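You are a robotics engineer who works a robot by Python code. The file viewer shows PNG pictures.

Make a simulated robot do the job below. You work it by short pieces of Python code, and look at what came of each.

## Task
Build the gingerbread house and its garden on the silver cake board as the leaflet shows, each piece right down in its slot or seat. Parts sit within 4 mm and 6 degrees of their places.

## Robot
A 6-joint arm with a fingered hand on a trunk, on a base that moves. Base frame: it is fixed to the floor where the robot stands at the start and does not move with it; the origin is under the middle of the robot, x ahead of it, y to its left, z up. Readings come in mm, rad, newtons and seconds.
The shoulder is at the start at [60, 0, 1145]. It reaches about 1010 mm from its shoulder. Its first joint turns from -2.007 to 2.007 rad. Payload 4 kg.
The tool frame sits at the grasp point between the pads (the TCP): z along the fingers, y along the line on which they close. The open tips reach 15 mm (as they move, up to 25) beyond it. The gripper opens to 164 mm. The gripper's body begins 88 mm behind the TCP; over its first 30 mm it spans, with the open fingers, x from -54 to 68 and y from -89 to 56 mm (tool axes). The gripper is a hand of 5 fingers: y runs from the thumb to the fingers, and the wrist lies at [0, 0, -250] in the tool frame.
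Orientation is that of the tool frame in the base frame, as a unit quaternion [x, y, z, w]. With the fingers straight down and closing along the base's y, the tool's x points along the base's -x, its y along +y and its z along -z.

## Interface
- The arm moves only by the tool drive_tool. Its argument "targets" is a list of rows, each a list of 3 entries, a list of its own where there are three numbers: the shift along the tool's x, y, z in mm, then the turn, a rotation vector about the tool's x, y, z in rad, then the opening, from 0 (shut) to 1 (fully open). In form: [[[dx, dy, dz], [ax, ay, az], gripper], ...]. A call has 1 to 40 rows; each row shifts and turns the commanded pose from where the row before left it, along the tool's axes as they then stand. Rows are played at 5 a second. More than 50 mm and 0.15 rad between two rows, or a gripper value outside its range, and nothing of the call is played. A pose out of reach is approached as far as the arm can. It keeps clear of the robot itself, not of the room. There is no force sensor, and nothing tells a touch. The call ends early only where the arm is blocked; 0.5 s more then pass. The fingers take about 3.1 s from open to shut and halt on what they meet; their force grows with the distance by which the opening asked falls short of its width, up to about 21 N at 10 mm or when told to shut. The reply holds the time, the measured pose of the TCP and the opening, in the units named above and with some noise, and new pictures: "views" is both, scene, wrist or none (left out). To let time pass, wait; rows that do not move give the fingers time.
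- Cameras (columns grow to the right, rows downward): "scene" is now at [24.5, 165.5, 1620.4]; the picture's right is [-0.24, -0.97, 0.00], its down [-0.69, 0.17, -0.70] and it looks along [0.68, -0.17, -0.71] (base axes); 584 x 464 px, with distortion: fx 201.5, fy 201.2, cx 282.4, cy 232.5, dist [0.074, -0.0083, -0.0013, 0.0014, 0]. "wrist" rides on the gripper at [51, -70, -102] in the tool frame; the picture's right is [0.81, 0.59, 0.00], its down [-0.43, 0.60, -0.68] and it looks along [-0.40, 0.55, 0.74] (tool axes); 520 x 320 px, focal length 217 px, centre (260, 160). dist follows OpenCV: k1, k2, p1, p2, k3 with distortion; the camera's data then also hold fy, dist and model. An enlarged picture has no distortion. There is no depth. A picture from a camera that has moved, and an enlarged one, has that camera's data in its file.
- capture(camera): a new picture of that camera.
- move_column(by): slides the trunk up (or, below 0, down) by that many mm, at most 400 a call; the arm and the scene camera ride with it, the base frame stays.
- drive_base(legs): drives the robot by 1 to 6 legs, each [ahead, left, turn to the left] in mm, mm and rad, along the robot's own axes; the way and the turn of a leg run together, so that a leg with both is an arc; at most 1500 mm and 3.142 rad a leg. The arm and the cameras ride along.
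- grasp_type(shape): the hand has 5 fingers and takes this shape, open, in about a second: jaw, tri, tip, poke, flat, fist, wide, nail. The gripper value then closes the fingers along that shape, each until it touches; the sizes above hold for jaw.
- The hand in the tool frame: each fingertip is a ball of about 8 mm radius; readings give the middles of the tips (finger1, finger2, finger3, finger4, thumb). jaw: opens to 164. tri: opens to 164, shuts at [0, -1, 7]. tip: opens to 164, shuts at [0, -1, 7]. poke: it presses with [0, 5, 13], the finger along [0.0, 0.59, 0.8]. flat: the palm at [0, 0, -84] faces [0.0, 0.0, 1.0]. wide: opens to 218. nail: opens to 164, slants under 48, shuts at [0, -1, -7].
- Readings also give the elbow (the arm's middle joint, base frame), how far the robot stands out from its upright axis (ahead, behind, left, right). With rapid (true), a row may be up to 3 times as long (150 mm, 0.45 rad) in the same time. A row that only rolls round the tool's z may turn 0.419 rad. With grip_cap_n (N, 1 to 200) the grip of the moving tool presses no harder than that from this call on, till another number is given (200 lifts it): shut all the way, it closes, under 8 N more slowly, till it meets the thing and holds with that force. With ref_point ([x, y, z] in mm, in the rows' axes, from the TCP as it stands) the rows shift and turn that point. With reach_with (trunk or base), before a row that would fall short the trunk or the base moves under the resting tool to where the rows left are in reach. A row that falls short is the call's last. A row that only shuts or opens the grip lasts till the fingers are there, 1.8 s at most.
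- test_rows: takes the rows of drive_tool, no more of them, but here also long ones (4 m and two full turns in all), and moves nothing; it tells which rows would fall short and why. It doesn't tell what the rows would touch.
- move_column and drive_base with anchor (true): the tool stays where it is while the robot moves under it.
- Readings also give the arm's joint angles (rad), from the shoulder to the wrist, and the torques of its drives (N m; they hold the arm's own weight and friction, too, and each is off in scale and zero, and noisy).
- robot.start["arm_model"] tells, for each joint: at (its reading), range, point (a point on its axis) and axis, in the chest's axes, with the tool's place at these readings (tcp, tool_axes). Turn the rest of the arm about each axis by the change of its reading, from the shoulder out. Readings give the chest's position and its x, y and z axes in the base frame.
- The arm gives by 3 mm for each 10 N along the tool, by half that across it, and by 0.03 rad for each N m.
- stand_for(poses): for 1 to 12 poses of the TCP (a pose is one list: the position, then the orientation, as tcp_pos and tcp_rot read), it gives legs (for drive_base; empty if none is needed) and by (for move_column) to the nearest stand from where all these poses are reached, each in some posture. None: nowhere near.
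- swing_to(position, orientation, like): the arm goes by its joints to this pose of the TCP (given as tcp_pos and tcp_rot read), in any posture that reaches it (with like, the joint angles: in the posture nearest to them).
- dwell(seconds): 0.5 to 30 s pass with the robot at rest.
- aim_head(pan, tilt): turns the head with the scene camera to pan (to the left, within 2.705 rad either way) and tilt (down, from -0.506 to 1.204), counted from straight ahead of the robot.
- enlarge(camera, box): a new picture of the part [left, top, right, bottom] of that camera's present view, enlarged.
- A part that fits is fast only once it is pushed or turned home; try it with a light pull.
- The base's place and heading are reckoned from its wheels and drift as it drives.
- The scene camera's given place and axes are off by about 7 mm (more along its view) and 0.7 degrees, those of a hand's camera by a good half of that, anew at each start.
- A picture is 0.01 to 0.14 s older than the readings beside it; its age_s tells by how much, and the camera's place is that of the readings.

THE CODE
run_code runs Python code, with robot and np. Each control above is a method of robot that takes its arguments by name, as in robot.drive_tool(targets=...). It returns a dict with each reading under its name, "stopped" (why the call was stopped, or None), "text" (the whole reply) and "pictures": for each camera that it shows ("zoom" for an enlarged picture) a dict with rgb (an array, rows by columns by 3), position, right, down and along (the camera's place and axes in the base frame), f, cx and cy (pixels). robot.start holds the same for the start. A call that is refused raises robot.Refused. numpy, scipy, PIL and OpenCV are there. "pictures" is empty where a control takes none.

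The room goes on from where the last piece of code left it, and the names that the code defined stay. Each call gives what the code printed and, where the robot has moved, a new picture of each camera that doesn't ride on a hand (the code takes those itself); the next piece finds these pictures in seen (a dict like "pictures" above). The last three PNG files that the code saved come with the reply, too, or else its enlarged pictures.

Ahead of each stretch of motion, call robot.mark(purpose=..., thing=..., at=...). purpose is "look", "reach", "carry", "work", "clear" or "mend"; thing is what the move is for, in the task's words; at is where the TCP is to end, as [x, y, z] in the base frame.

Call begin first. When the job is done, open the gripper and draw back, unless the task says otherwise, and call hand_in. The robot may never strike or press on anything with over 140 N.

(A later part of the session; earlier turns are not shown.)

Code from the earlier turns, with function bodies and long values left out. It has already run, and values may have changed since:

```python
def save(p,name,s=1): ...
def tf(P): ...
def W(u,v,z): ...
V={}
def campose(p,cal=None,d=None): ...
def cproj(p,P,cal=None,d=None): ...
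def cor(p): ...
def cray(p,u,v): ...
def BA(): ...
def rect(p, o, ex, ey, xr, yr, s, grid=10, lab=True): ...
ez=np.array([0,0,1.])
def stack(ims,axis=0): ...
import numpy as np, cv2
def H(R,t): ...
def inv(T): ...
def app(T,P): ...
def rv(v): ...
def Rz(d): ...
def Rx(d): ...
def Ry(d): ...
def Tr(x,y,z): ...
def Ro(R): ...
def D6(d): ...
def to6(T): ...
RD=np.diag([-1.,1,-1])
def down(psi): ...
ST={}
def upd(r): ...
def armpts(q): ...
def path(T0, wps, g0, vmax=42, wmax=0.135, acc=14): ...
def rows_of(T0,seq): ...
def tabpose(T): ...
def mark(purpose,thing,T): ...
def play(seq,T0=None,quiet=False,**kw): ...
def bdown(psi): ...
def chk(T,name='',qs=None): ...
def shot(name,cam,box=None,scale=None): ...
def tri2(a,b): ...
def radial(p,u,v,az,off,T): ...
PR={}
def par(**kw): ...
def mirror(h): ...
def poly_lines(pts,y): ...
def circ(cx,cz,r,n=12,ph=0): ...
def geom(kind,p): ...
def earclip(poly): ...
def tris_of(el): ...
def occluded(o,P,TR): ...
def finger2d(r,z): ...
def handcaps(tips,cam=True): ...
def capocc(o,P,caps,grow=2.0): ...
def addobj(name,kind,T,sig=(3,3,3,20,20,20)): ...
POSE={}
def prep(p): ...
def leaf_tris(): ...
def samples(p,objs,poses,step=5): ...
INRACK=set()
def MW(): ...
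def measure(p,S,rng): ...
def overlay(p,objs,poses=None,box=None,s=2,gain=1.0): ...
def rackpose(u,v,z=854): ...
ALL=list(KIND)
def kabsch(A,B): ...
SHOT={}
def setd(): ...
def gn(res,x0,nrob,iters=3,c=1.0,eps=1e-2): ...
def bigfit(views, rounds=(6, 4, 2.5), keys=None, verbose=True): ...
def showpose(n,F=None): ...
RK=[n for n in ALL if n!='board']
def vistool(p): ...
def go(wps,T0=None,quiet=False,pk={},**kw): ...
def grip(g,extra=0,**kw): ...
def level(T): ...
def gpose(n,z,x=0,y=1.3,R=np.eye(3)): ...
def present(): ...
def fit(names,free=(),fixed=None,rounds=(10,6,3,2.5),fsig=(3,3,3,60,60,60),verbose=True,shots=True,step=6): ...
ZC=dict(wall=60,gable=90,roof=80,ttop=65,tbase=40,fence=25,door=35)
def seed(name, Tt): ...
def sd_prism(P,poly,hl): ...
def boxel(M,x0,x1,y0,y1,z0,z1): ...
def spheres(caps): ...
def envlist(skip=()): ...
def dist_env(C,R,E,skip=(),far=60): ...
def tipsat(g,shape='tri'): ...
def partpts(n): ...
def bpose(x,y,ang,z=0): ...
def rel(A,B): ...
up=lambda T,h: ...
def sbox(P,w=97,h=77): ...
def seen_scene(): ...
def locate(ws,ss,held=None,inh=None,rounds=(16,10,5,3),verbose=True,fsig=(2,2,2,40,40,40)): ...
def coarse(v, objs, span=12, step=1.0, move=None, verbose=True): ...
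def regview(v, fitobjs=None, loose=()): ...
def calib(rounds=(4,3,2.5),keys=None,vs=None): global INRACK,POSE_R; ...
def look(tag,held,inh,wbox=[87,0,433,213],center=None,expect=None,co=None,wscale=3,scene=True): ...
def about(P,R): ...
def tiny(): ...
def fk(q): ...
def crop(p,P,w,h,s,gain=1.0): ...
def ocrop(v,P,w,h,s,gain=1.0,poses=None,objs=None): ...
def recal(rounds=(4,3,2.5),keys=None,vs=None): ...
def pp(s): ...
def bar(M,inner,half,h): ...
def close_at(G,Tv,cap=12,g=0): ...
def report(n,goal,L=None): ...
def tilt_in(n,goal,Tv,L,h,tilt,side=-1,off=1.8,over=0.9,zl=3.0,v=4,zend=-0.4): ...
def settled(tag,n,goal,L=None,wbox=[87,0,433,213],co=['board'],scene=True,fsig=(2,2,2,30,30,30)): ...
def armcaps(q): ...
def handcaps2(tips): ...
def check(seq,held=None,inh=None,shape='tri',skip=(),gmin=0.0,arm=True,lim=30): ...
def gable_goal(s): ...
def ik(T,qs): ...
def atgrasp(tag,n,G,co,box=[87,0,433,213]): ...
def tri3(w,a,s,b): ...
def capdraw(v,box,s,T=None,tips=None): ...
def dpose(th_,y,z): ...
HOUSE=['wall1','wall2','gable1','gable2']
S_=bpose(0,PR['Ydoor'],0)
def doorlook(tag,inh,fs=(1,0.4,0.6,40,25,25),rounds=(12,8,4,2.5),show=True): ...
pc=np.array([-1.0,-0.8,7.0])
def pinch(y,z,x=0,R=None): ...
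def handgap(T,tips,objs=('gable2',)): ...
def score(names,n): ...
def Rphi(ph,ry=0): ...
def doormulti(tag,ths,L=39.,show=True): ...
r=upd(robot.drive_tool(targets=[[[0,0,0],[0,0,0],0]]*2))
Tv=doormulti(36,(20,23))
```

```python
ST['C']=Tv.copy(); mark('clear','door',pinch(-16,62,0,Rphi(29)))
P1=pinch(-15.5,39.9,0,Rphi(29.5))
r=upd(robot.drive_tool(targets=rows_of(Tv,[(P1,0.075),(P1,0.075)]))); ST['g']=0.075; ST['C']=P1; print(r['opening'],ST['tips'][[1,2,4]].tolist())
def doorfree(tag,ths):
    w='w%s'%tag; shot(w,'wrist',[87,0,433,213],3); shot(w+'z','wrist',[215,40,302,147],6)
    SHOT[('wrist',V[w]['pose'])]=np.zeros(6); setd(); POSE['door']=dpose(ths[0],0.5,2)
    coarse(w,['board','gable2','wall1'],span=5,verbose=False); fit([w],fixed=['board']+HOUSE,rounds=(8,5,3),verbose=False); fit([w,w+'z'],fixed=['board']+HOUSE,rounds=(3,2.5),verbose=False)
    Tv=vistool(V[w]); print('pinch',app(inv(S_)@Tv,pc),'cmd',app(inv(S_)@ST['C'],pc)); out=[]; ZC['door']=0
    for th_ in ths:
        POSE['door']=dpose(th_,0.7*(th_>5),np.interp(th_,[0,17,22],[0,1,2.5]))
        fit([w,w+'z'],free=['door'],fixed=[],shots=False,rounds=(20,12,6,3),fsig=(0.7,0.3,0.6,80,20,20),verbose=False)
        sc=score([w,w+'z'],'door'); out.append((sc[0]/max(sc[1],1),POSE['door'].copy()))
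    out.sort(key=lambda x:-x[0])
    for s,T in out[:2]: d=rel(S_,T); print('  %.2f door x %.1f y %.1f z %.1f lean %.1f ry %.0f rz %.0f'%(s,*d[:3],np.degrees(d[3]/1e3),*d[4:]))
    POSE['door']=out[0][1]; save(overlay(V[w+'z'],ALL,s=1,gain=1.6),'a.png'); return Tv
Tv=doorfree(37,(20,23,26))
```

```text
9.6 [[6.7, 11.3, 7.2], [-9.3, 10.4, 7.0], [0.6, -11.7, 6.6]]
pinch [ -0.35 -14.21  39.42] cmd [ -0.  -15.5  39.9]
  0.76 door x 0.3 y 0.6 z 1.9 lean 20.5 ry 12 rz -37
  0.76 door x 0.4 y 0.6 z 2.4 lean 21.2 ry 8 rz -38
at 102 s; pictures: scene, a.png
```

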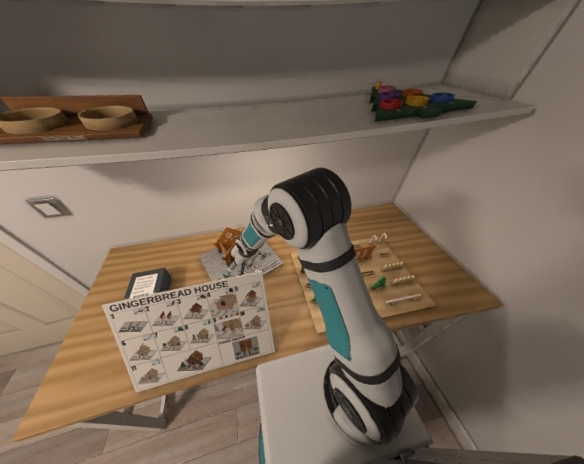

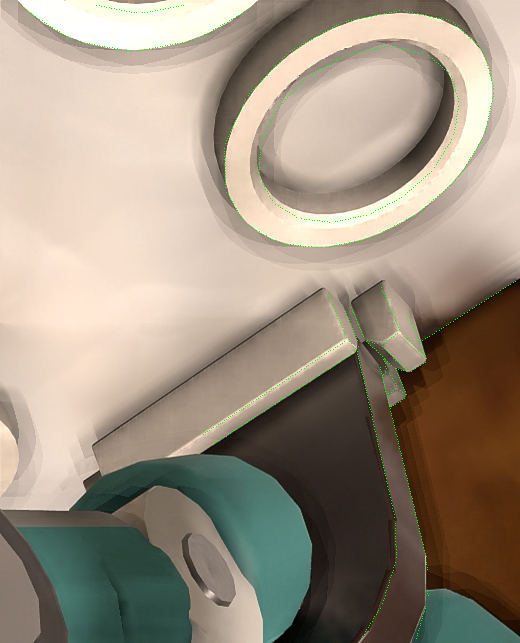

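```python
P1=pinch(-16.2,39.8,0,Rphi(29.3))
r=upd(robot.drive_tool(targets=rows_of(Tv,[(P1,0.098),(P1,0.098)]))); ST['g']=0.098; ST['C']=P1; print(r['opening'],ST['tips'][[1,2,4]].tolist())
go([dict(T=pinch(-18.5,52,0,Rphi(28.5)),v=5,r=4),dict(T=pinch(-21,65,0,Rphi(27.5)),v=8)]); print(ST['q'])
Tv=doorfree(38,(20,14,0))
```

```text
14.9 [[9.1, 12.6, 6.8], [-8.5, 13.5, 6.6], [0.2, -15.5, 7.2]]
t 104.6 5 rows; uvz [816.9  60.  930.8] psi 21.90 z-axis [ 0.43  0.17 -0.89] err [ 0.4 -0.6 -1.1  0.4  0.  -4.7] open 14.9 chest z 1144.6
[-0.4   0.44  0.    2.03 -0.07  0.19  0.09]
pinch [ -0.92 -21.29  65.88] cmd [ -0. -21.  65.]
  0.77 door x 0.4 y 0.7 z 1.8 lean 20.9 ry 17 rz -43
  0.46 door x 0.4 y 0.7 z 1.3 lean 11.7 ry 77 rz -26
at 105 s; pictures: scene, a.png
```

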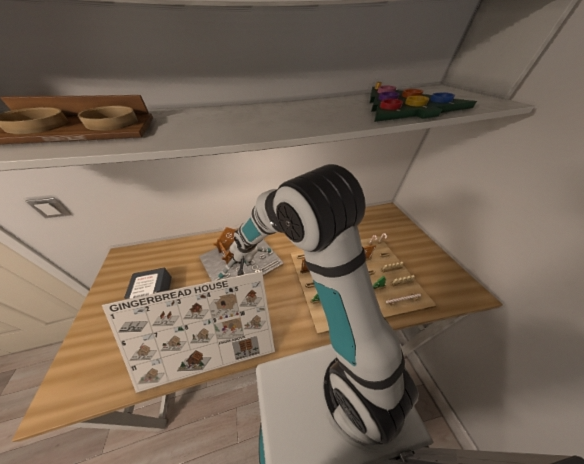

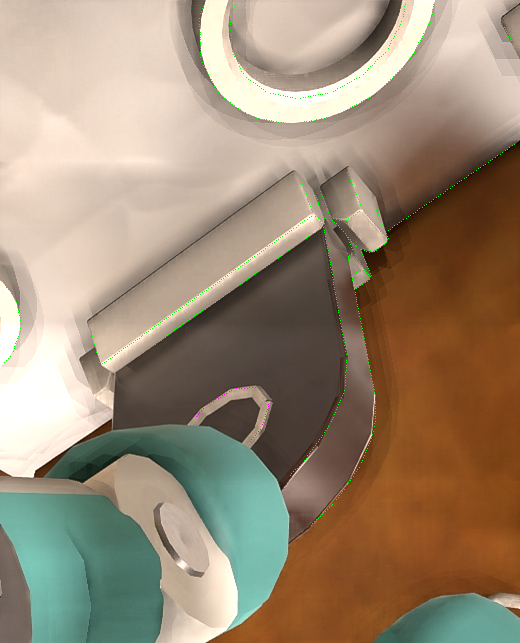

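```python
ST['C']=Tv.copy(); R27=Rphi(26.5)
wps=[dict(T=pinch(-44,62,0,R27),v=12,r=10),dict(T=pinch(-45,35,0,R27),v=12,r=8),dict(T=pinch(-36,35,0,R27),v=5,r=2),dict(T=pinch(-24.3,35,0,R27),v=2.5)]
check(path(Tv,wps,0.098),lim=20)
mark('work','door',wps[-1]['T']); go(wps); print(ST['q'])
Tv=doorfree(39,(0,3,8))
```

```text
hand 11 rows: f3tip/door -12@9, f2tip/door -11@10
arm 11 rows: leaflet 43@3
joint 11 rows: 
t 107.3 11 rows; uvz [814.4  57.4 898.9] psi 21.46 z-axis [ 0.41  0.16 -0.9 ] err [-1.1 -1.6  0.6  1.2 -2.   2.2] open 14.9 chest z 1144.6
[-0.39  0.51  0.    2.03 -0.09  0.14  0.12]
pinch [  1.59 -24.61  33.72] cmd [  0.  -24.3  35. ]
  0.98 door x 0.3 y 0.0 z 0.1 lean 0.3 ry -1 rz -24
  0.97 door x 0.3 y 0.0 z 0.4 lean 1.0 ry -4 rz -24
at 107 s; pictures: scene, a.png
```

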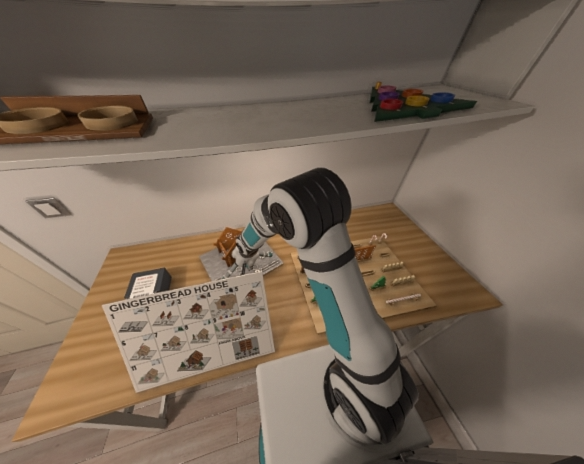

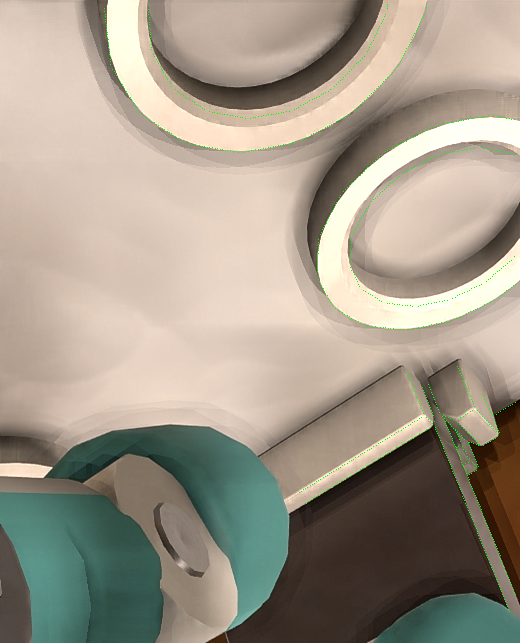

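```python
ZC['door']=35; POSE['door']=S_@Tr(0.3,0,0)@Ro(Rz(-1.4)); ST['C']=Tv.copy()
def house():
    a,b=POSE['gable2'],POSE['gable1']; c=(a[:3,3]+b[:3,3])/2; c[2]=POSE['board'][2,3]; y=b[:3,3]-a[:3,3]; y[2]=0; y/=np.linalg.norm(y)
    return H(np.array([np.cross(y,ez),y,ez]).T,c)
HS=house(); print(rel(level(POSE['board']),HS)); pp('gx3 gz3 gH gx2 gz2 rH rL rt')
def roofpose(s,al,up_=0.0,lift=0.0):
    # s=+1 right, -1 left; al lean from upright; inner lower corner up_ mm up the slope from the notch
    c=np.sqrt(.5)
    return HS@Ro(Rz(90*s))@Tr(0,-(PR['gx3']-c*up_),PR['gz3']+c*up_+lift)@Ro(Rx(-al))@Tr(0,-PR['rt']/2,0)
G=gpose('roof1',PR['rH']-7,y=0.5); INH=inv(G)@POSE['roof1']
for s,al in ((-1,35),(-1,45),(-1,50),(1,23),(1,28)):
    T=roofpose(s,al,max(0,6.85*np.sin(np.radians(45-al))))@inv(INH); q,e=ik(T,[0,.6,0,1.6,0,.8,-1.5*s]); print(s,al,tabpose(T),q,round(e,2))
wps=[dict(T=pinch(-42,50,0,R27),r=12,v=15),dict(T=H(down(18)@Rx(-15),W(770,-30,975)),r=50,g=0.22),dict(T=G@Tr(20,0,-55),r=35),dict(T=G,v=20)]
check(path(Tv,wps,0.098)); tiny()
```

```text
[-0.45 -0.56  0.    0.    0.   -6.07]
{'gx3': 67.92, 'gz3': 68.66, 'gH': 136.7, 'gx2': 74.67, 'gz2': 75.67, 'rH': 93.9, 'rL': 74.42, 'rt': 6.88}
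-1 35 uvz [ 892.   109.9 1001. ] psi -68.75 z-axis [-0.21  0.53 -0.82] [-0.21  0.88  0.    1.13  0.63  1.3   1.19] 0.0
-1 45 uvz [896.   99.6 990.8] psi -68.75 z-axis [-0.26  0.66 -0.71] [-0.14  0.95  0.    1.09  0.78  1.38  1.08] 0.0
-1 50 uvz [897.9  94.6 985.4] psi -68.75 z-axis [-0.28  0.71 -0.64] [-0.12  1.    0.    1.07  0.85  1.43  1.04] 0.0
1 23 uvz [ 911.9   59.  1010.2] psi 111.25 z-axis [ 0.14 -0.36 -0.92] [-0.48  0.83  0.    1.12 -0.42  1.27 -1.31] 0.0
1 28 uvz [ 909.6   65.1 1006.8] psi 111.25 z-axis [ 0.17 -0.44 -0.88] [-0.52  0.85  0.    1.11 -0.5   1.3  -1.25] 0.0
hand 14 rows: f3tip/door 9@0, f2tip/door 21@1, f3mid/wall2 28@2, f4tip*/roof1 21@6, f2tip/roof1 26@10, f3tip/roof1 15@11, f2tip/roof1 9@12
arm 14 rows: leaflet 53@0
joint 14 rows:
at 107 s; pictures: a.png
```

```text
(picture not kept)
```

```python
mark('reach','roof panel',G); go(wps)
Tv=atgrasp(40,'roof1',G,['roof1']); regview('w40',RK)
shot('s40','scene',sbox(app(POSE['board'],[0,-40,40])),6)
fit(['s40'],free=['door'],rounds=(4,2.5),fsig=(1,1,0.3,40,5,40)); report('door',S_)
save(overlay(V['w40'],ALL,s=1),'a.png'); save(overlay(V['s40'],ALL,box=[110,40,470,400],s=3),'b.png')
```

```text
t 110.5 14 rows; uvz [ 727.1 -259.9  934.9] psi 0.38 z-axis [-0.    0.01 -1.  ] err [-0.4 -1.6  1.8  2.2  5.9 -6.6] open 35.6 chest z 1144.8
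  coarse w40 [-1. -1.  0.] score 0.0292, at zero 0.0112, next 0.0287
  w40 roof1:494/0.27
  shot ('wrist', 110.5) [ 0.6  0.6 -0.3  1.   2.2  0.6] sd [0.2 0.1 0.1 0.8 1.1 0.5]
grasp offset [ 1.2 -1.3  2.4 -1.5  7.9 -7.4]
  s40 door:32/0.20 wall1:54/0.09 wall2:57/0.15 gable1:105/0.15 gable2:123/0.17 board:557/0.14
  moved door [  0.5  -0.3   0.  -18.5  -0.    4.5] sd [ 0.3  1.2  0.3 27.9  5.  30.4]
  shot ('scene', 110.5) [-0.  -0.   0.1  0.1 -0.   0. ] sd [0.5 0.5 0.3 0.5 0.5 0.4]
part in goal frame [  0.8   -0.32   0.04 -18.55   0.22 -19.91]
at 111 s; pictures: scene, a.png, b.png
```

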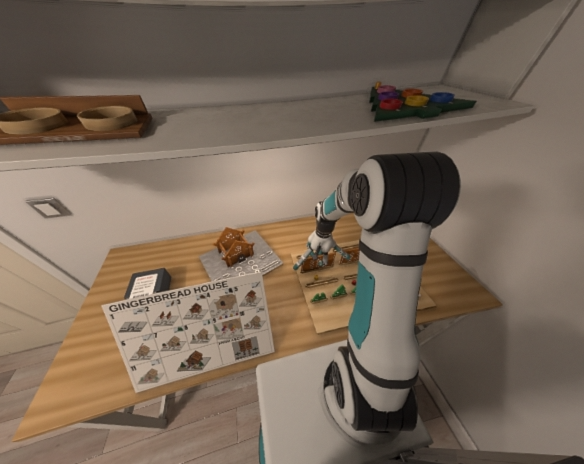

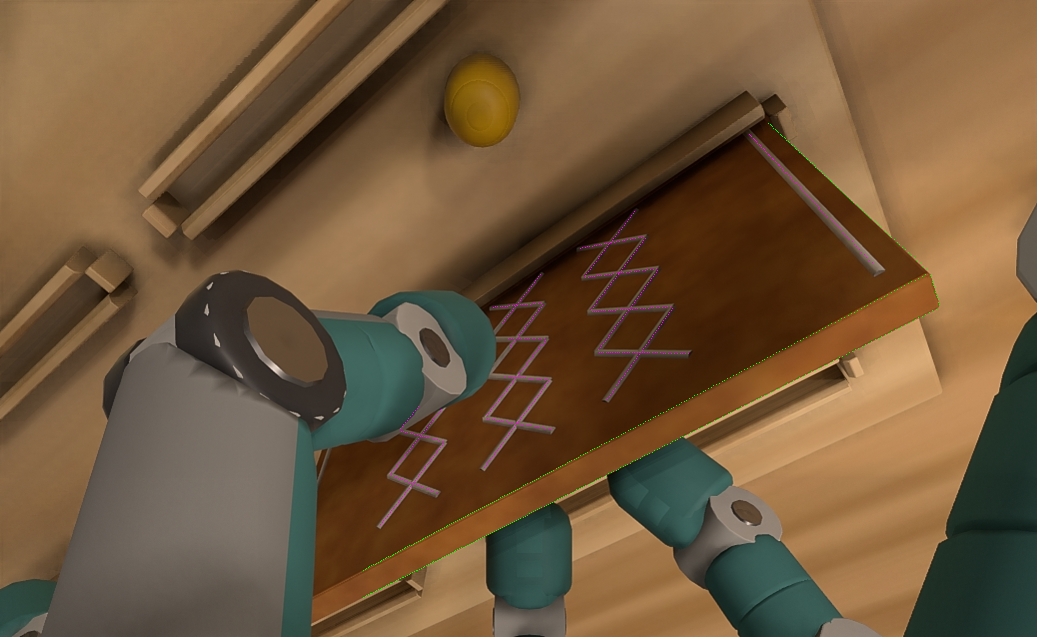

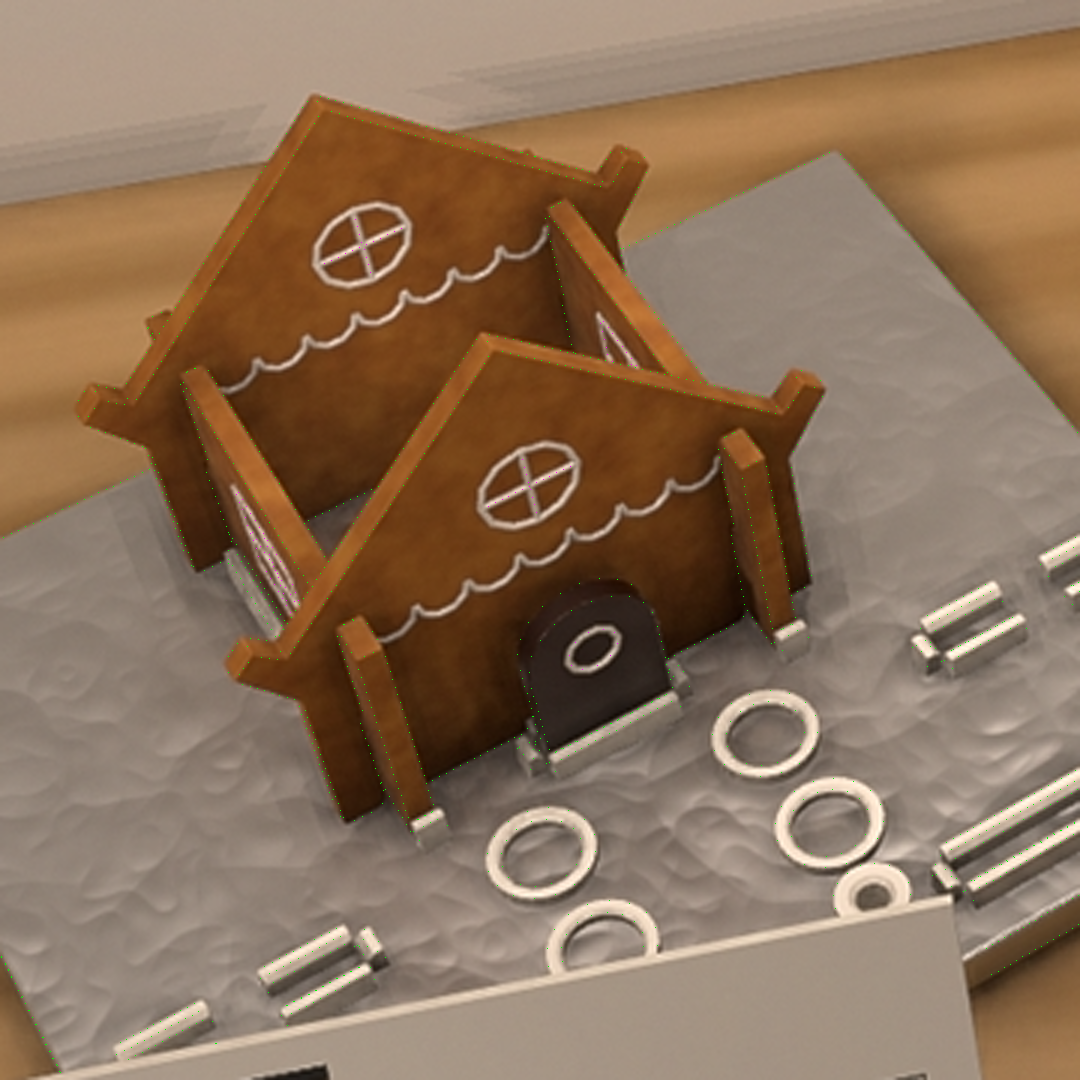

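```python
POSE['door']=S_@Tr(0.5,0,0)@Ro(Rz(-1.3))
mark('reach','roof panel',G); close_at(G,Tv,cap=15)
INH=inv(G@Tr(0,0,0))@POSE['roof1']; INH=Tr(0,-0.8,0)@inv(Tr(0,0,PR['rH']-7)@Ro(RD))
hov=roofpose(-1,36,3,14)@inv(INH)
Y_=HS[:3,1]; X_=HS[:3,0]
wps=[dict(T=up(G,45),r=25,v=25),dict(T=H(down(-25)@Ry(0),W(735,-130,1010)),r=70),dict(T=Tr(*(-Y_*155+ez*25-X_*5))@hov,r=50),dict(T=Tr(*(-Y_*5+ez*24-X_*3))@hov,r=20),dict(T=hov,v=12)]
check(path(G,wps,0),'roof1',INH); tiny()
```

```text
t 112.4 open 4.1 tips [[5.4, 8.1, 7.5], [-6.0, 8.1, 7.0], [0.2, -9.8, 5.6]] 
hand 20 rows: f4tip*/roof2 25@0, f3mid/gable2 25@19
arm 20 rows: shelf2 29@15, shelf 29@16, shelf2 43@19
joint 20 rows: j6 0.07@17
part 20 rows: rack 12@0, gable2 30@15, gable1 10@19
at 112 s; pictures: scene, a.png
```

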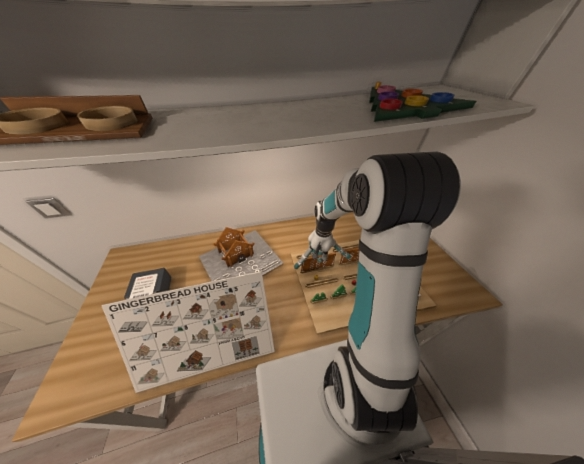

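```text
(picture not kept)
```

```python
mark('carry','roof panel',roofpose(-1,40)@inv(INH)); go(wps); INRACK.discard('roof1')
ZC['roof']=80
shot('w41','wrist',[87,0,433,213],3); shot('s41','scene',sbox(app(HS,[-20,-20,90])),6)
SHOT[('wrist',V['w41']['pose'])]=np.zeros(6); setd()
def inhand_multi(w,n,inh,L,tilts):
    Tw=vistool(V[w]); out=[]
    for t_ in tilts:
        POSE[n]=Tw@inh@about([0,0,L],Rx(t_)); fit([w],free=[n],fixed=[],shots=False,rounds=(14,8,4,2.5),fsig=(2,0.7,2,60,40,40),verbose=False)
        sc=score([w],n); out.append((sc[0]/max(sc[1],1),inv(Tw)@POSE[n]))
    out.sort(key=lambda x:-x[0]); print('  in hand',[round(o[0],2) for o in out],to6(inv(inh@Tr(0,0,L))@out[0][1]@Tr(0,0,L)).round(1)); return out[0][1]
INH=inhand_multi('w41','roof1',INH,80,(0,3,6)); POSE['roof1']=vistool(V['w41'])@INH
coarse('w41',['board']+HOUSE,span=7); Tv=locate(['w41'],['s41'],'roof1',INH,rounds=(8,5,3))
def roofrep(n,s):
    F=roofpose(s,45); X=inv(F)@POSE[n]; d=to6(X)
    print(n,'vs seat: along %.1f out %.1f upslope %.1f; lean %.1f ry %.0f rz %.0f'%(d[0],-d[1],d[2],45-np.degrees(d[3]/1e3),d[4],d[5]),'inner lower edge at gables (out,up)',[(round(-(p[1]-PR['rt']/2),1),round(p[2],1)) for p in app(X,[[-49.7,PR['rt']/2,0],[49.7,PR['rt']/2,0]]).tolist()])
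roofrep('roof1',-1)
save(overlay(V['w41'],ALL,s=1),'a.png'); save(overlay(V['s41'],ALL,s=2),'b.png')
```

```text
t 117.0 20 rows; uvz [ 896.2  105.6 1014. ] psi -69.30 z-axis [-0.22  0.54 -0.81] err [ 2.3  2.9 -0.7 -4.5 -5.9  7.8] open 4.8 chest z 1144.5
  in hand [np.float64(0.85), np.float64(0.85), np.float64(0.41)] [-0.1 -1.3  1.3 17.5 12.4 -6.5]
  coarse w41 [0. 1. 1.] score 0.0264, at zero 0.0223, next 0.0181
  w41 roof1:431/0.34 wall2:38/0.63 gable1:61/0.09 gable2:34/0.46 board:226/0.28
  s41 roof1:163/0.16 wall1:22/0.19 wall2:56/0.18 gable1:27/0.26 gable2:90/0.18 door:31/0.40 board:545/0.15
  moved roof1 [ 0.   0.  -0.3 -1.3 -0.4 -0.6] sd [0.1 0.1 0.1 0.8 1.  0.9]
  shot ('scene', 117.0) [ 0.3 -0.1  0.3 -0.2 -0.3  0.3] sd [0.5 0.5 0.3 0.5 0.5 0.4]
  shot ('wrist', 117.0) [ 0.3  0.9  1.4  1.6 -1.1 -0.1] sd [0.1 0.1 0.1 0.4 0.4 0.4]
vis-cmd [ 1.9  2.8  0.3 -3.  -2.9  6.6] vis-read [-0.4 -0.1  1.   1.5  3.  -1.2]
roof1 vs seat: along -2.8 out 6.8 upslope 13.6; lean 34.9 ry 10 rz -13 inner lower edge at gables (out,up) [(np.float64(6.3), 14.8), (np.float64(7.5), 13.6)]
at 117 s; pictures: scene, a.png, b.png
```

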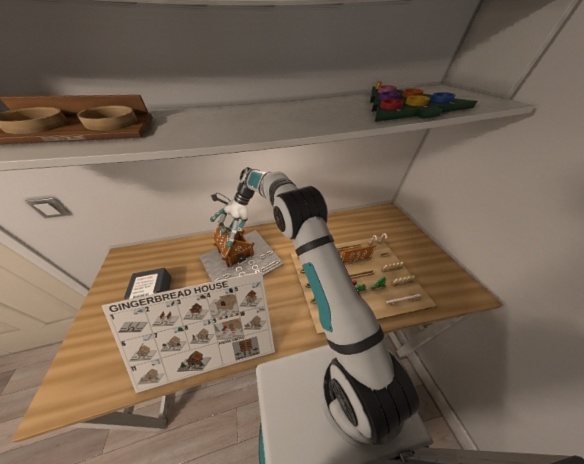

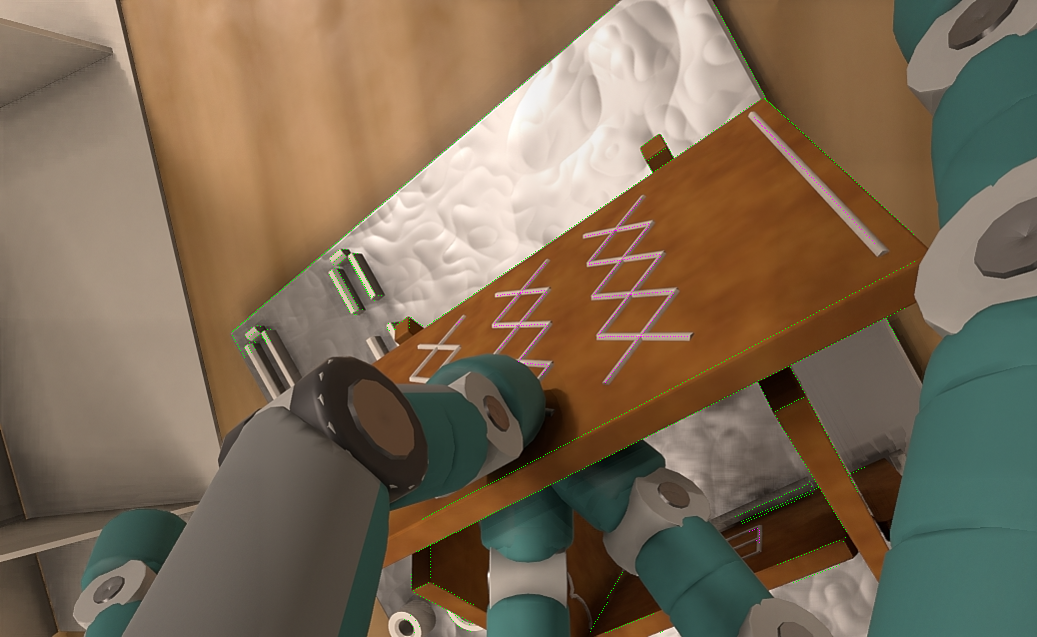

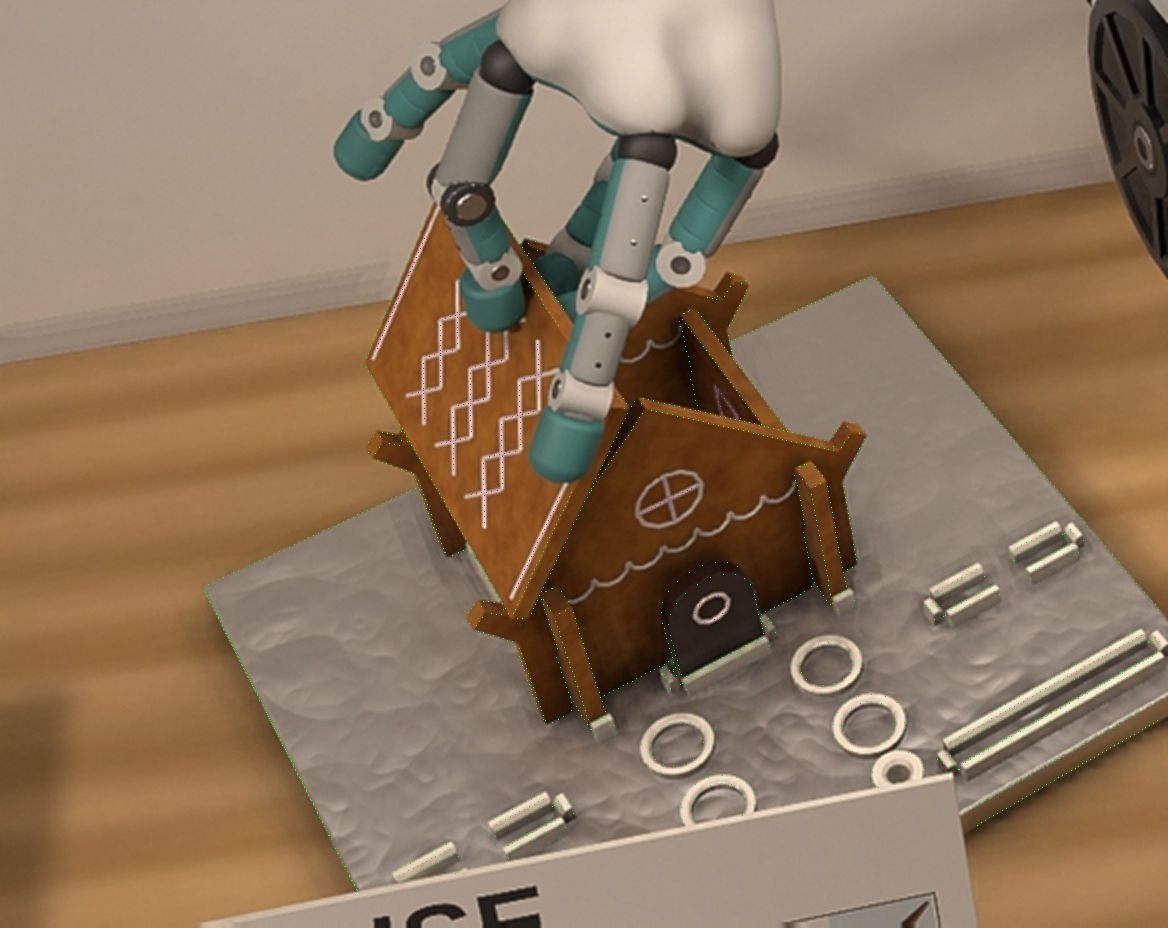

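```python
regview('w41',['board','roof1']+HOUSE,loose=['roof1']); regview('s41',['board','roof1']+HOUSE,loose=['roof1'])
INH=inv(Tv)@POSE['roof1']; I=inv(INH)
def roofp(s,al,up_,out):
    c=np.sqrt(.5); return Tr(*((HS[:3,0]*s*c+ez*c)*out))@roofpose(s,al,up_)
wps=[dict(T=roofp(-1,40,6,1.5)@I,v=8,r=3),dict(T=roofp(-1,41,0.4,0.0)@I,v=3)]
check(path(Tv,wps,0),gmin=0.03,lim=20)
go(wps,Tv)
Tv=look(42,'roof1',INH,co=['board']+HOUSE,center=app(HS,[-20,-20,90])); roofrep('roof1',-1); print(ST['q']); tiny()
```

```text
hand 6 rows: thtip/roof1 -12@5
arm 6 rows: shelf2 45@0
joint 6 rows: j6 0.04@4
t 118.5 6 rows; uvz [895.9 102.  995.3] psi -68.12 z-axis [-0.25  0.62 -0.74] err [ 0.8 -0.4 -2.6 -1.9  2.  -1.4] open 4.8 chest z 1144.5
  coarse w42 [1. 1. 0.] score 0.0262, at zero 0.0187, next 0.0195
  w42 roof1:411/0.31 wall2:8/0.99 gable1:55/0.17 gable2:36/0.24 board:225/0.24
  s42 roof1:180/0.16 wall1:17/0.19 wall2:46/0.18 gable1:17/0.27 gable2:78/0.16 door:32/0.38 board:544/0.15
  moved roof1 [ 0.2 -0.5 -0.1 -6.4 -2.2 -0.1] sd [0.1 0.1 0.1 0.9 0.9 0.9]
  shot ('scene', 118.5) [ 0.3  0.1  0.4 -0.1 -0.4  0.3] sd [0.5 0.5 0.3 0.5 0.5 0.4]
  shot ('wrist', 118.5) [-0.2  1.6  0.7  3.1 -1.5 -4. ] sd [0.1 0.1 0.1 0.4 0.4 0.4]
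vis-cmd [-0.4 -0.1 -1.3 -2.1  2.5 -1.3] vis-read [-1.2  0.3  1.3 -0.2  0.4  0. ]
roof1 vs seat: along 0.3 out 0.5 upslope 1.4; lean 41.3 ry 0 rz 2 inner lower edge at gables (out,up) [(np.float64(0.6), 1.6), (np.float64(0.4), 1.6)]
[-0.16  0.93  0.    1.09  0.73  1.37  1.11]
at 118 s; pictures: scene, a.png
```

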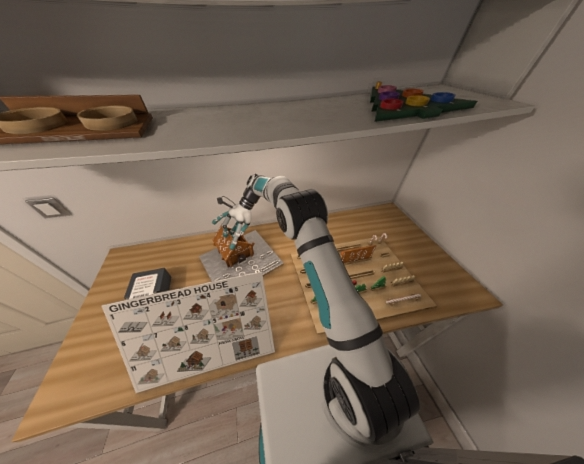

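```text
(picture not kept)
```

```python
INH=inv(Tv)@POSE['roof1']; I=inv(INH)
T1=roofp(-1,43.5,0.3,0.2)@I; T1=H(Tv[:3,:3],app(T1,[0,0,7])-Tv[:3,:3]@[0,0,7])
go([dict(T=T1,v=3)],Tv)
mark('clear','roof panel',T1@Tr(0,0,-40)); grip(0.17)
POSE['roof1']=roofpose(-1,45,0.5)
Tv=settled(43,'roof1',roofpose(-1,45),co=['board']+HOUSE,fsig=(1,1,1,10,10,10)); roofrep('roof1',-1)
save(ocrop('s43',app(HS,[-65,-60,75]),120,110,7,gain=1.2),'a.png')
```

```text
t 119.2 2 rows; uvz [895.6 100.5 991.8] psi -68.10 z-axis [-0.25  0.62 -0.74] err [-0.  -0.3 -0.9  2.   0.1 -0.3] open 4.6 chest z 1144.5
t 120.9 open 28.9 tips [[13.3, 17.2, 6.2], [-13.2, 17.7, 5.7], [0.0, -21.5, 5.5]] 
  coarse w43 [ 0.  0. -2.] score 0.0259, at zero 0.0205, next 0.0188
  w43 roof1:499/0.28 wall2:37/2.17 gable1:72/0.20 gable2:41/0.21 board:167/0.25
  s43 roof1:175/0.18 wall1:18/0.23 wall2:39/0.22 gable1:17/0.25 gable2:70/0.20 door:30/0.42 board:484/0.18
  moved roof1 [ 0.1 -0.6  0.5 -3.3 -3.4  2.3] sd [0.1 0.1 0.1 0.9 0.8 0.9]
  shot ('scene', 120.9) [ 0.5 -0.3  0.  -0.3 -0.3  0.6] sd [0.5 0.5 0.3 0.5 0.5 0.4]
  shot ('wrist', 120.9) [-0.3  0.4 -0.5  3.7 -2.1 -2.5] sd [0.1 0.1 0.1 0.5 0.4 0.4]
part in goal frame [ 0.1  -0.59  1.01 -3.34 -3.45  2.32]
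vis-cmd [ 0.4  0.   1.   1.6 -1.7  0.7]
roof1 vs seat: along 0.1 out 0.6 upslope 1.0; lean 45.2 ry -3 rz 2 inner lower edge at gables (out,up) [(np.float64(0.7), 0.8), (np.float64(0.5), 1.2)]
at 121 s; pictures: scene, a.png
```

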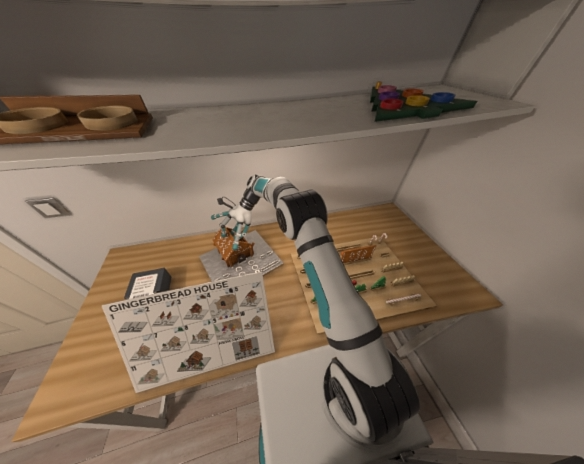

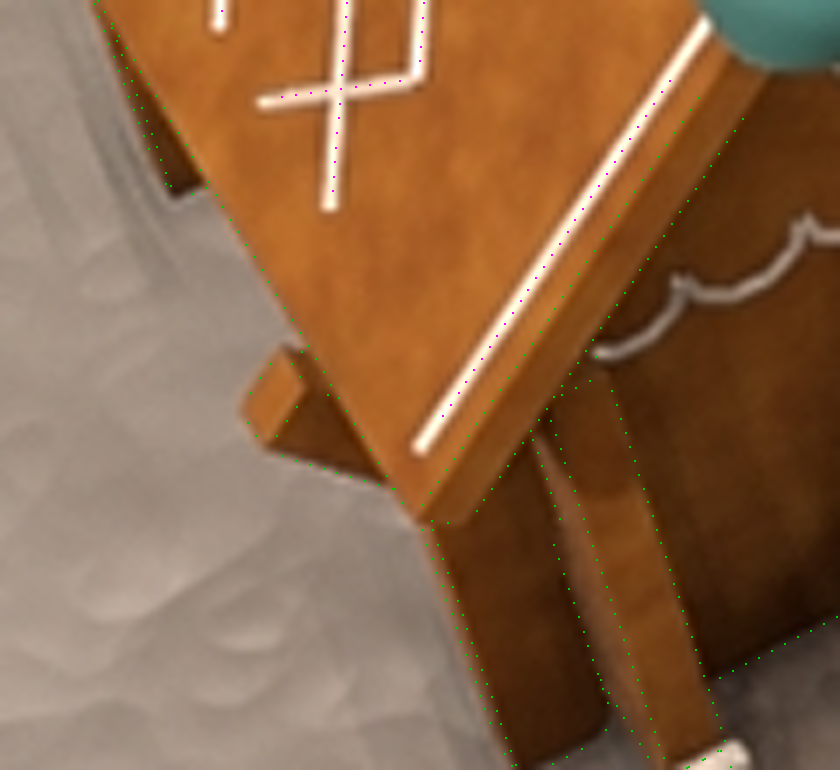

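```python
ST['C']=Tv.copy()
G=gpose('roof2',PR['rH']-5,y=0.5)
T1=Tr(*(-HS[:3,1]*3))@Tv@Tr(0,0,-38)
wps=[dict(T=T1,r=20,v=20),dict(T=H(down(-40)@Rx(-20),W(850,-60,1020)),r=60,g=0.22),dict(T=H(down(-5),W(740,-350,1005)),r=60),dict(T=G@Tr(0,0,-50),r=30),dict(T=G,v=20)]
check(path(Tv,wps,0.17)); tiny()
```

```text
hand 25 rows: f2tip/roof1 5@0, thtip/roof1 20@2, f1tip*/roof1 24@4, f3tip/roof2 17@22, f2tip/roof2 9@23
arm 25 rows: shelf2 36@3, shelf 21@5, shelf2 18@6
joint 25 rows: j6 -0.00@1
at 121 s; pictures: a.png
```

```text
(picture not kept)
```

```python
T1=Tr(*(HS[:3,0]*34+ez*22-HS[:3,1]*3))@Tv@Ro(Rx(7))
print(tabpose(Tv),tabpose(T1))
wps=[dict(T=T1,r=20,v=20),dict(T=H(down(-45)@Rx(-20),W(835,-50,1003)),r=60,g=0.22),dict(T=H(down(-5),W(740,-350,1000)),r=60),dict(T=G@Tr(0,0,-50),r=30),dict(T=G,v=20)]
print(tabpose(wps[1]['T'])); check(path(Tv,wps,0.17)); tiny()
```

```text
uvz [895.6 101.6 990.2] psi -68.17 z-axis [-0.25  0.62 -0.74] uvz [ 905.1   68.8 1012.2] psi -68.22 z-axis [-0.28  0.7  -0.66]
uvz [ 835.  -50. 1003.] psi -45.00 z-axis [ 0.24 -0.24 -0.94]
hand 26 rows: thtip/roof1 7@0, f1tip*/roof1 19@5, f1tip/roof1 19@10, f1tip/gable2 27@12, f3tip/roof2 17@23, f2tip/roof2 9@24
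arm 26 rows: shelf2 25@7
joint 26 rows: j6 -0.06@2
at 121 s; pictures: a.png
```

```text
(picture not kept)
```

```python
T1=Tr(*(HS[:3,0]*34+ez*22-HS[:3,1]*3))@Tv@Ro(Rx(-7))
wps=[dict(T=T1,r=20,v=20),dict(T=H(down(-50)@Rx(22),W(850,-60,1003)),r=60,g=0.22),dict(T=H(down(-5),W(740,-350,1000)),r=60),dict(T=G@Tr(0,0,-50),r=30),dict(T=G,v=20)]
print(tabpose(T1),tabpose(wps[1]['T'])); check(path(Tv,wps,0.17)); tiny()
```

```text
uvz [ 905.1   68.8 1012.2] psi -68.13 z-axis [-0.22  0.53 -0.82] uvz [ 850.  -60. 1003.] psi -50.00 z-axis [-0.24  0.29 -0.93]
hand 20 rows: thtip/roof1 6@0, f1tip*/roof1 15@2, f1tip*/gable1 22@3, f3tip/roof2 16@17, f2tip/roof2 9@18
arm 20 rows: shelf2 29@5
joint 20 rows: j6 0.04@2
at 121 s; pictures: a.png
```

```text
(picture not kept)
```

```python
mark('reach','roof panel',G); go(wps)
Tv=atgrasp(44,'roof2',G,['roof2'])
shot('s44','scene',sbox(app(POSE['board'],[0,-40,50])),6)
fit(['s44'],free=HOUSE+['roof1'],rounds=(4,3,2.5),fsig=dict({n:(0.7,0.7,0.1,5,5,8) for n in HOUSE},roof1=(1,.5,1,5,5,5)))
HS=house(); print(rel(level(POSE['board']),HS)); roofrep('roof1',-1)
save(overlay(V['s44'],ALL,box=[110,20,470,400],s=3),'a.png')
```

```text
t 126.0 20 rows; uvz [ 728.2 -445.5  939.8] psi -0.13 z-axis [ 0.    0.01 -1.  ] err [-1.7 -0.3 -1.  -0.6  5.6  2.1] open 36.4 chest z 1143.7
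  coarse w44 [ 0. -1.  1.] score 0.0273, at zero 0.0123, next 0.0269
  w44 roof2:468/0.21 fence1:89/0.34
  shot ('wrist', 126.0) [ 0.3 -0.5  0.1  0.2 -1.1  0.3] sd [0.1 0.1 0.1 0.7 0.7 0.4]
grasp offset [ 0.   0.1 -0.4 -0.2  3.2  3.9]
  s44 wall1:18/0.27 wall2:59/0.10 gable1:52/0.10 gable2:79/0.16 roof1:240/0.12 door:30/0.42 board:543/0.14
  moved wall1 [ 0.1  0.   0.  -0.   0.2  0.1] sd [0.8 0.5 0.1 4.7 5.  6.5]
  moved wall2 [ 0.3  0.3  0.   0.6 -0.3  1.5] sd [0.5 0.3 0.1 4.  4.4 3.1]
  moved gable1 [-0.5 -0.  -0.   0.7  0.8 -1.9] sd [0.3 0.5 0.1 4.7 3.6 4.9]
  moved gable2 [-0.2  0.  -0.   0.1  1.3 -0.5] sd [0.3 0.3 0.1 3.1 3.  3.5]
  moved roof1 [-0.1  0.1 -0.4  1.7  0.9 -0.5] sd [0.5 0.4 0.3 2.5 2.1 1.6]
  shot ('scene', 126.0) [ 0.1  0.  -0.1  0.1  0.   0.1] sd [0.5 0.5 0.4 0.5 0.5 0.4]
[-0.79 -0.55  0.    0.    0.   -3.31]
roof1 vs seat: along -0.2 out 0.3 upslope 0.8; lean 45.1 ry -1 rz -0 inner lower edge at gables (out,up) [(np.float64(0.3), 0.8), (np.float64(0.3), 0.8)]
at 126 s; pictures: scene, a.png
```

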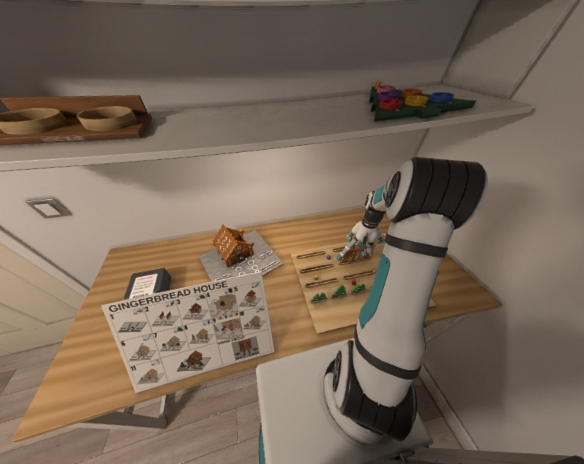

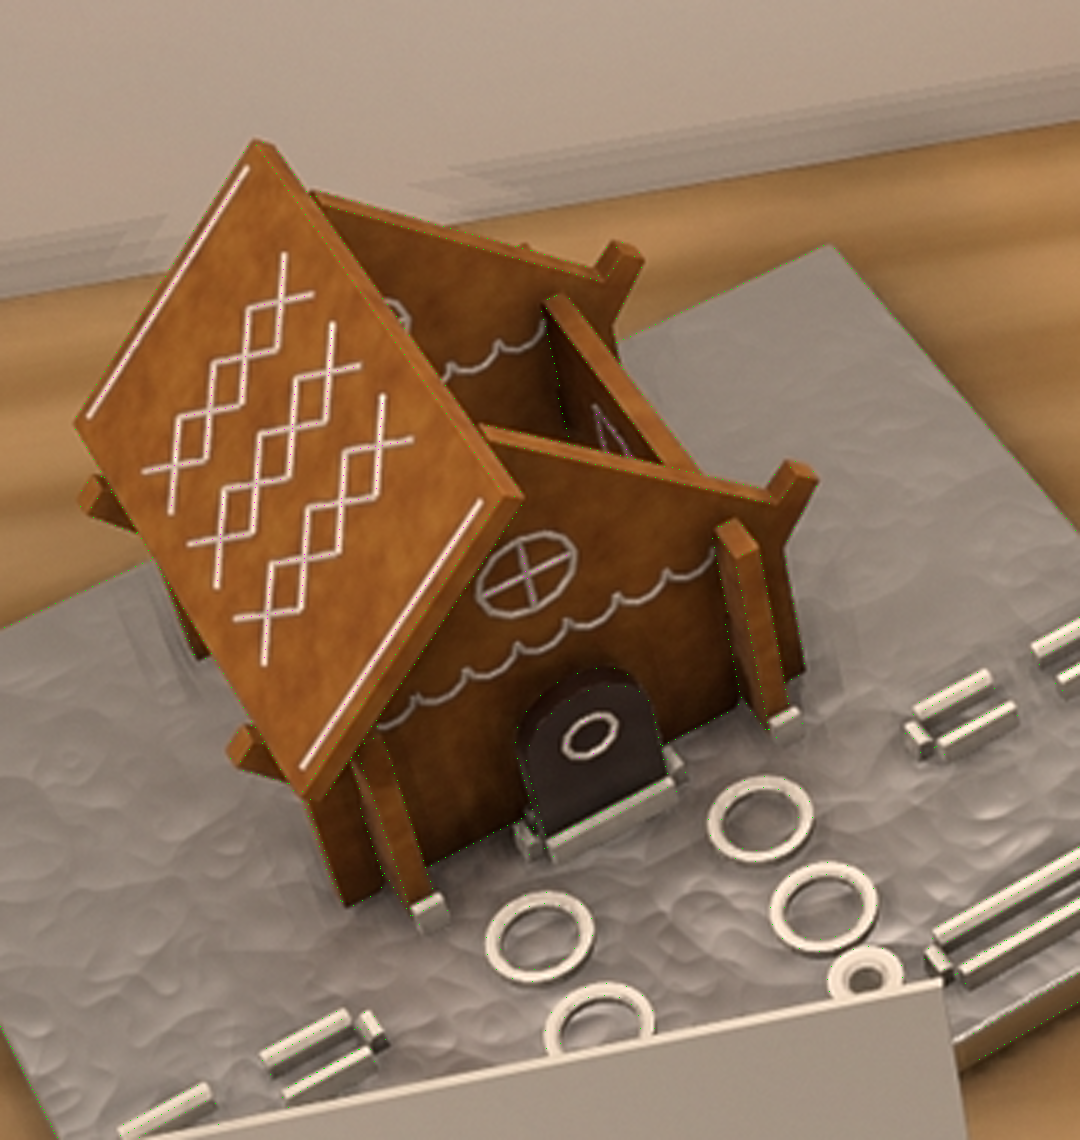

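```python
mark('reach','roof panel',G); close_at(G,Tv,cap=15)
INH=Tr(0,-0.8,0)@inv(Tr(0,0,PR['rH']-5)@Ro(RD))
OB=('roof1','gable1','gable2')
for al in (22,24,26,28,30):
    T=roofpose(1,al,6.85*np.sin(np.radians(45-al)))@inv(INH); print(al,handgap(T,tipsat(0.03),OB),handgap(T,tipsat(0.1),OB),app(inv(HS)@T,[[0,8,7]]))
hov=roofpose(1,25,3,14)@inv(INH); Y_=HS[:3,1]; X_=HS[:3,0]
wps=[dict(T=up(G,50),r=25,v=25),dict(T=H(down(20),W(740,-300,1005)),r=60),dict(T=Tr(*(X_*95-Y_*25+ez*6))@hov,r=50),dict(T=Tr(*(X_*10+ez*8))@hov,r=12),dict(T=hov,v=10)]
check(path(G,wps,0),'roof2',INH); tiny()
```

```text
t 128.5 open 3.9 tips [[6.1, 7.7, 7.2], [-6.1, 7.2, 6.8], [-0.2, -9.6, 5.8]] 
22 ('f2mid', np.float64(11.8)) ('f2mid', np.float64(7.5)) [[ 30.38   0.   144.49]]
24 ('f2mid', np.float64(8.3)) ('f2mid', np.float64(4.0)) [[ 27.98   0.   143.04]]
26 ('f2mid', np.float64(4.8)) ('f2mid', np.float64(0.5)) [[ 25.62   0.   141.5 ]]
28 ('f2mid', np.float64(1.2)) ('f2mid', np.float64(-3.0)) [[ 23.32   0.   139.88]]
30 ('f2mid', np.float64(-2.3)) ('f2mid', np.float64(-6.3)) [[ 21.07   0.   138.16]]
hand 23 rows: f2mid/roof1 18@22
arm 23 rows: shelf2 27@15
joint 23 rows: j6 0.10@21
part 23 rows: rack 13@0, gable1 10@22
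at 128 s; pictures: scene, a.png
```

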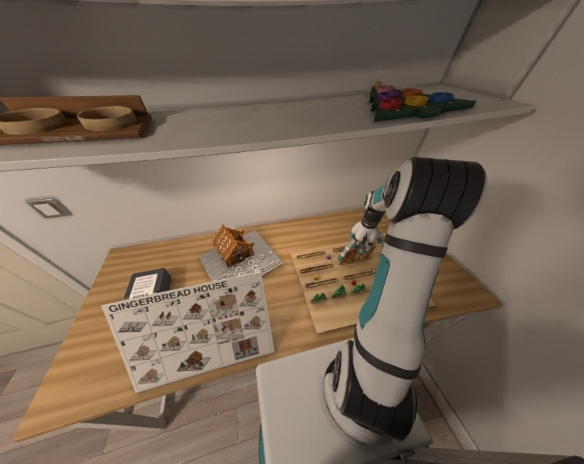

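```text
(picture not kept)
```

```python
mark('carry','roof panel',roofpose(1,25,2.3)@inv(INH)); go(wps); INRACK.discard('roof2')
shot('w45','wrist',[87,0,433,213],3); shot('s45','scene',sbox(app(HS,[20,-20,90])),6)
SHOT[('wrist',V['w45']['pose'])]=np.zeros(6); setd()
INH=inhand_multi('w45','roof2',INH,82,(-2,0,3)); POSE['roof2']=vistool(V['w45'])@INH
coarse('w45',['board','roof1']+HOUSE,span=7); Tv=locate(['w45'],['s45'],'roof2',INH,rounds=(8,5,3)); roofrep('roof2',1)
save(overlay(V['w45'],ALL,s=1),'a.png'); save(overlay(V['s45'],ALL,s=2),'b.png')
```

```text
t 134.2 23 rows; uvz [ 907.7   63.7 1021.8] psi 111.08 z-axis [ 0.15 -0.39 -0.91] err [ 2.3  2.5  2.4 -1.6  0.5  5.2] open 3.5 chest z 1143.2
  in hand [np.float64(0.92), np.float64(0.91), np.float64(0.91)] [  0.9  -0.5   0.1  23.6 -10.1  37.1]
  coarse w45 [-1.  1.  0.] score 0.0233, at zero 0.0122, next 0.0154
  w45 roof2:436/0.22 gable1:35/0.26 gable2:38/0.22 roof1:175/0.47 door:11/0.65 board:231/0.13
  s45 wall1:20/0.25 gable1:7/0.18 gable2:27/0.07 roof1:177/0.08 door:32/0.45 board:263/0.16
  moved roof2 [-0.  -0.  -0.   0.2  0.1  0.1] sd [0.1 0.1 0.1 0.8 1.  0.9]
  shot ('scene', 134.2) [-0.   0.   0.  -0.   0.1  0.2] sd [0.5 0.5 0.5 0.6 0.5 0.5]
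  shot ('wrist', 134.2) [-1.7 -1.5 -0.2  0.3  2.2  2. ] sd [0.1 0.1 0.1 0.5 0.5 0.3]
vis-cmd [ 1.1  3.1  2.2 -5.7  1.8  3.6] vis-read [-1.2  0.6 -0.2 -4.1  1.3 -1.6]
roof2 vs seat: along 0.5 out 4.2 upslope 11.5; lean 23.3 ry -14 rz 32 inner lower edge at gables (out,up) [(np.float64(5.8), 11.8), (np.float64(3.0), 13.8)]
at 134 s; pictures: scene, a.png, b.png
```

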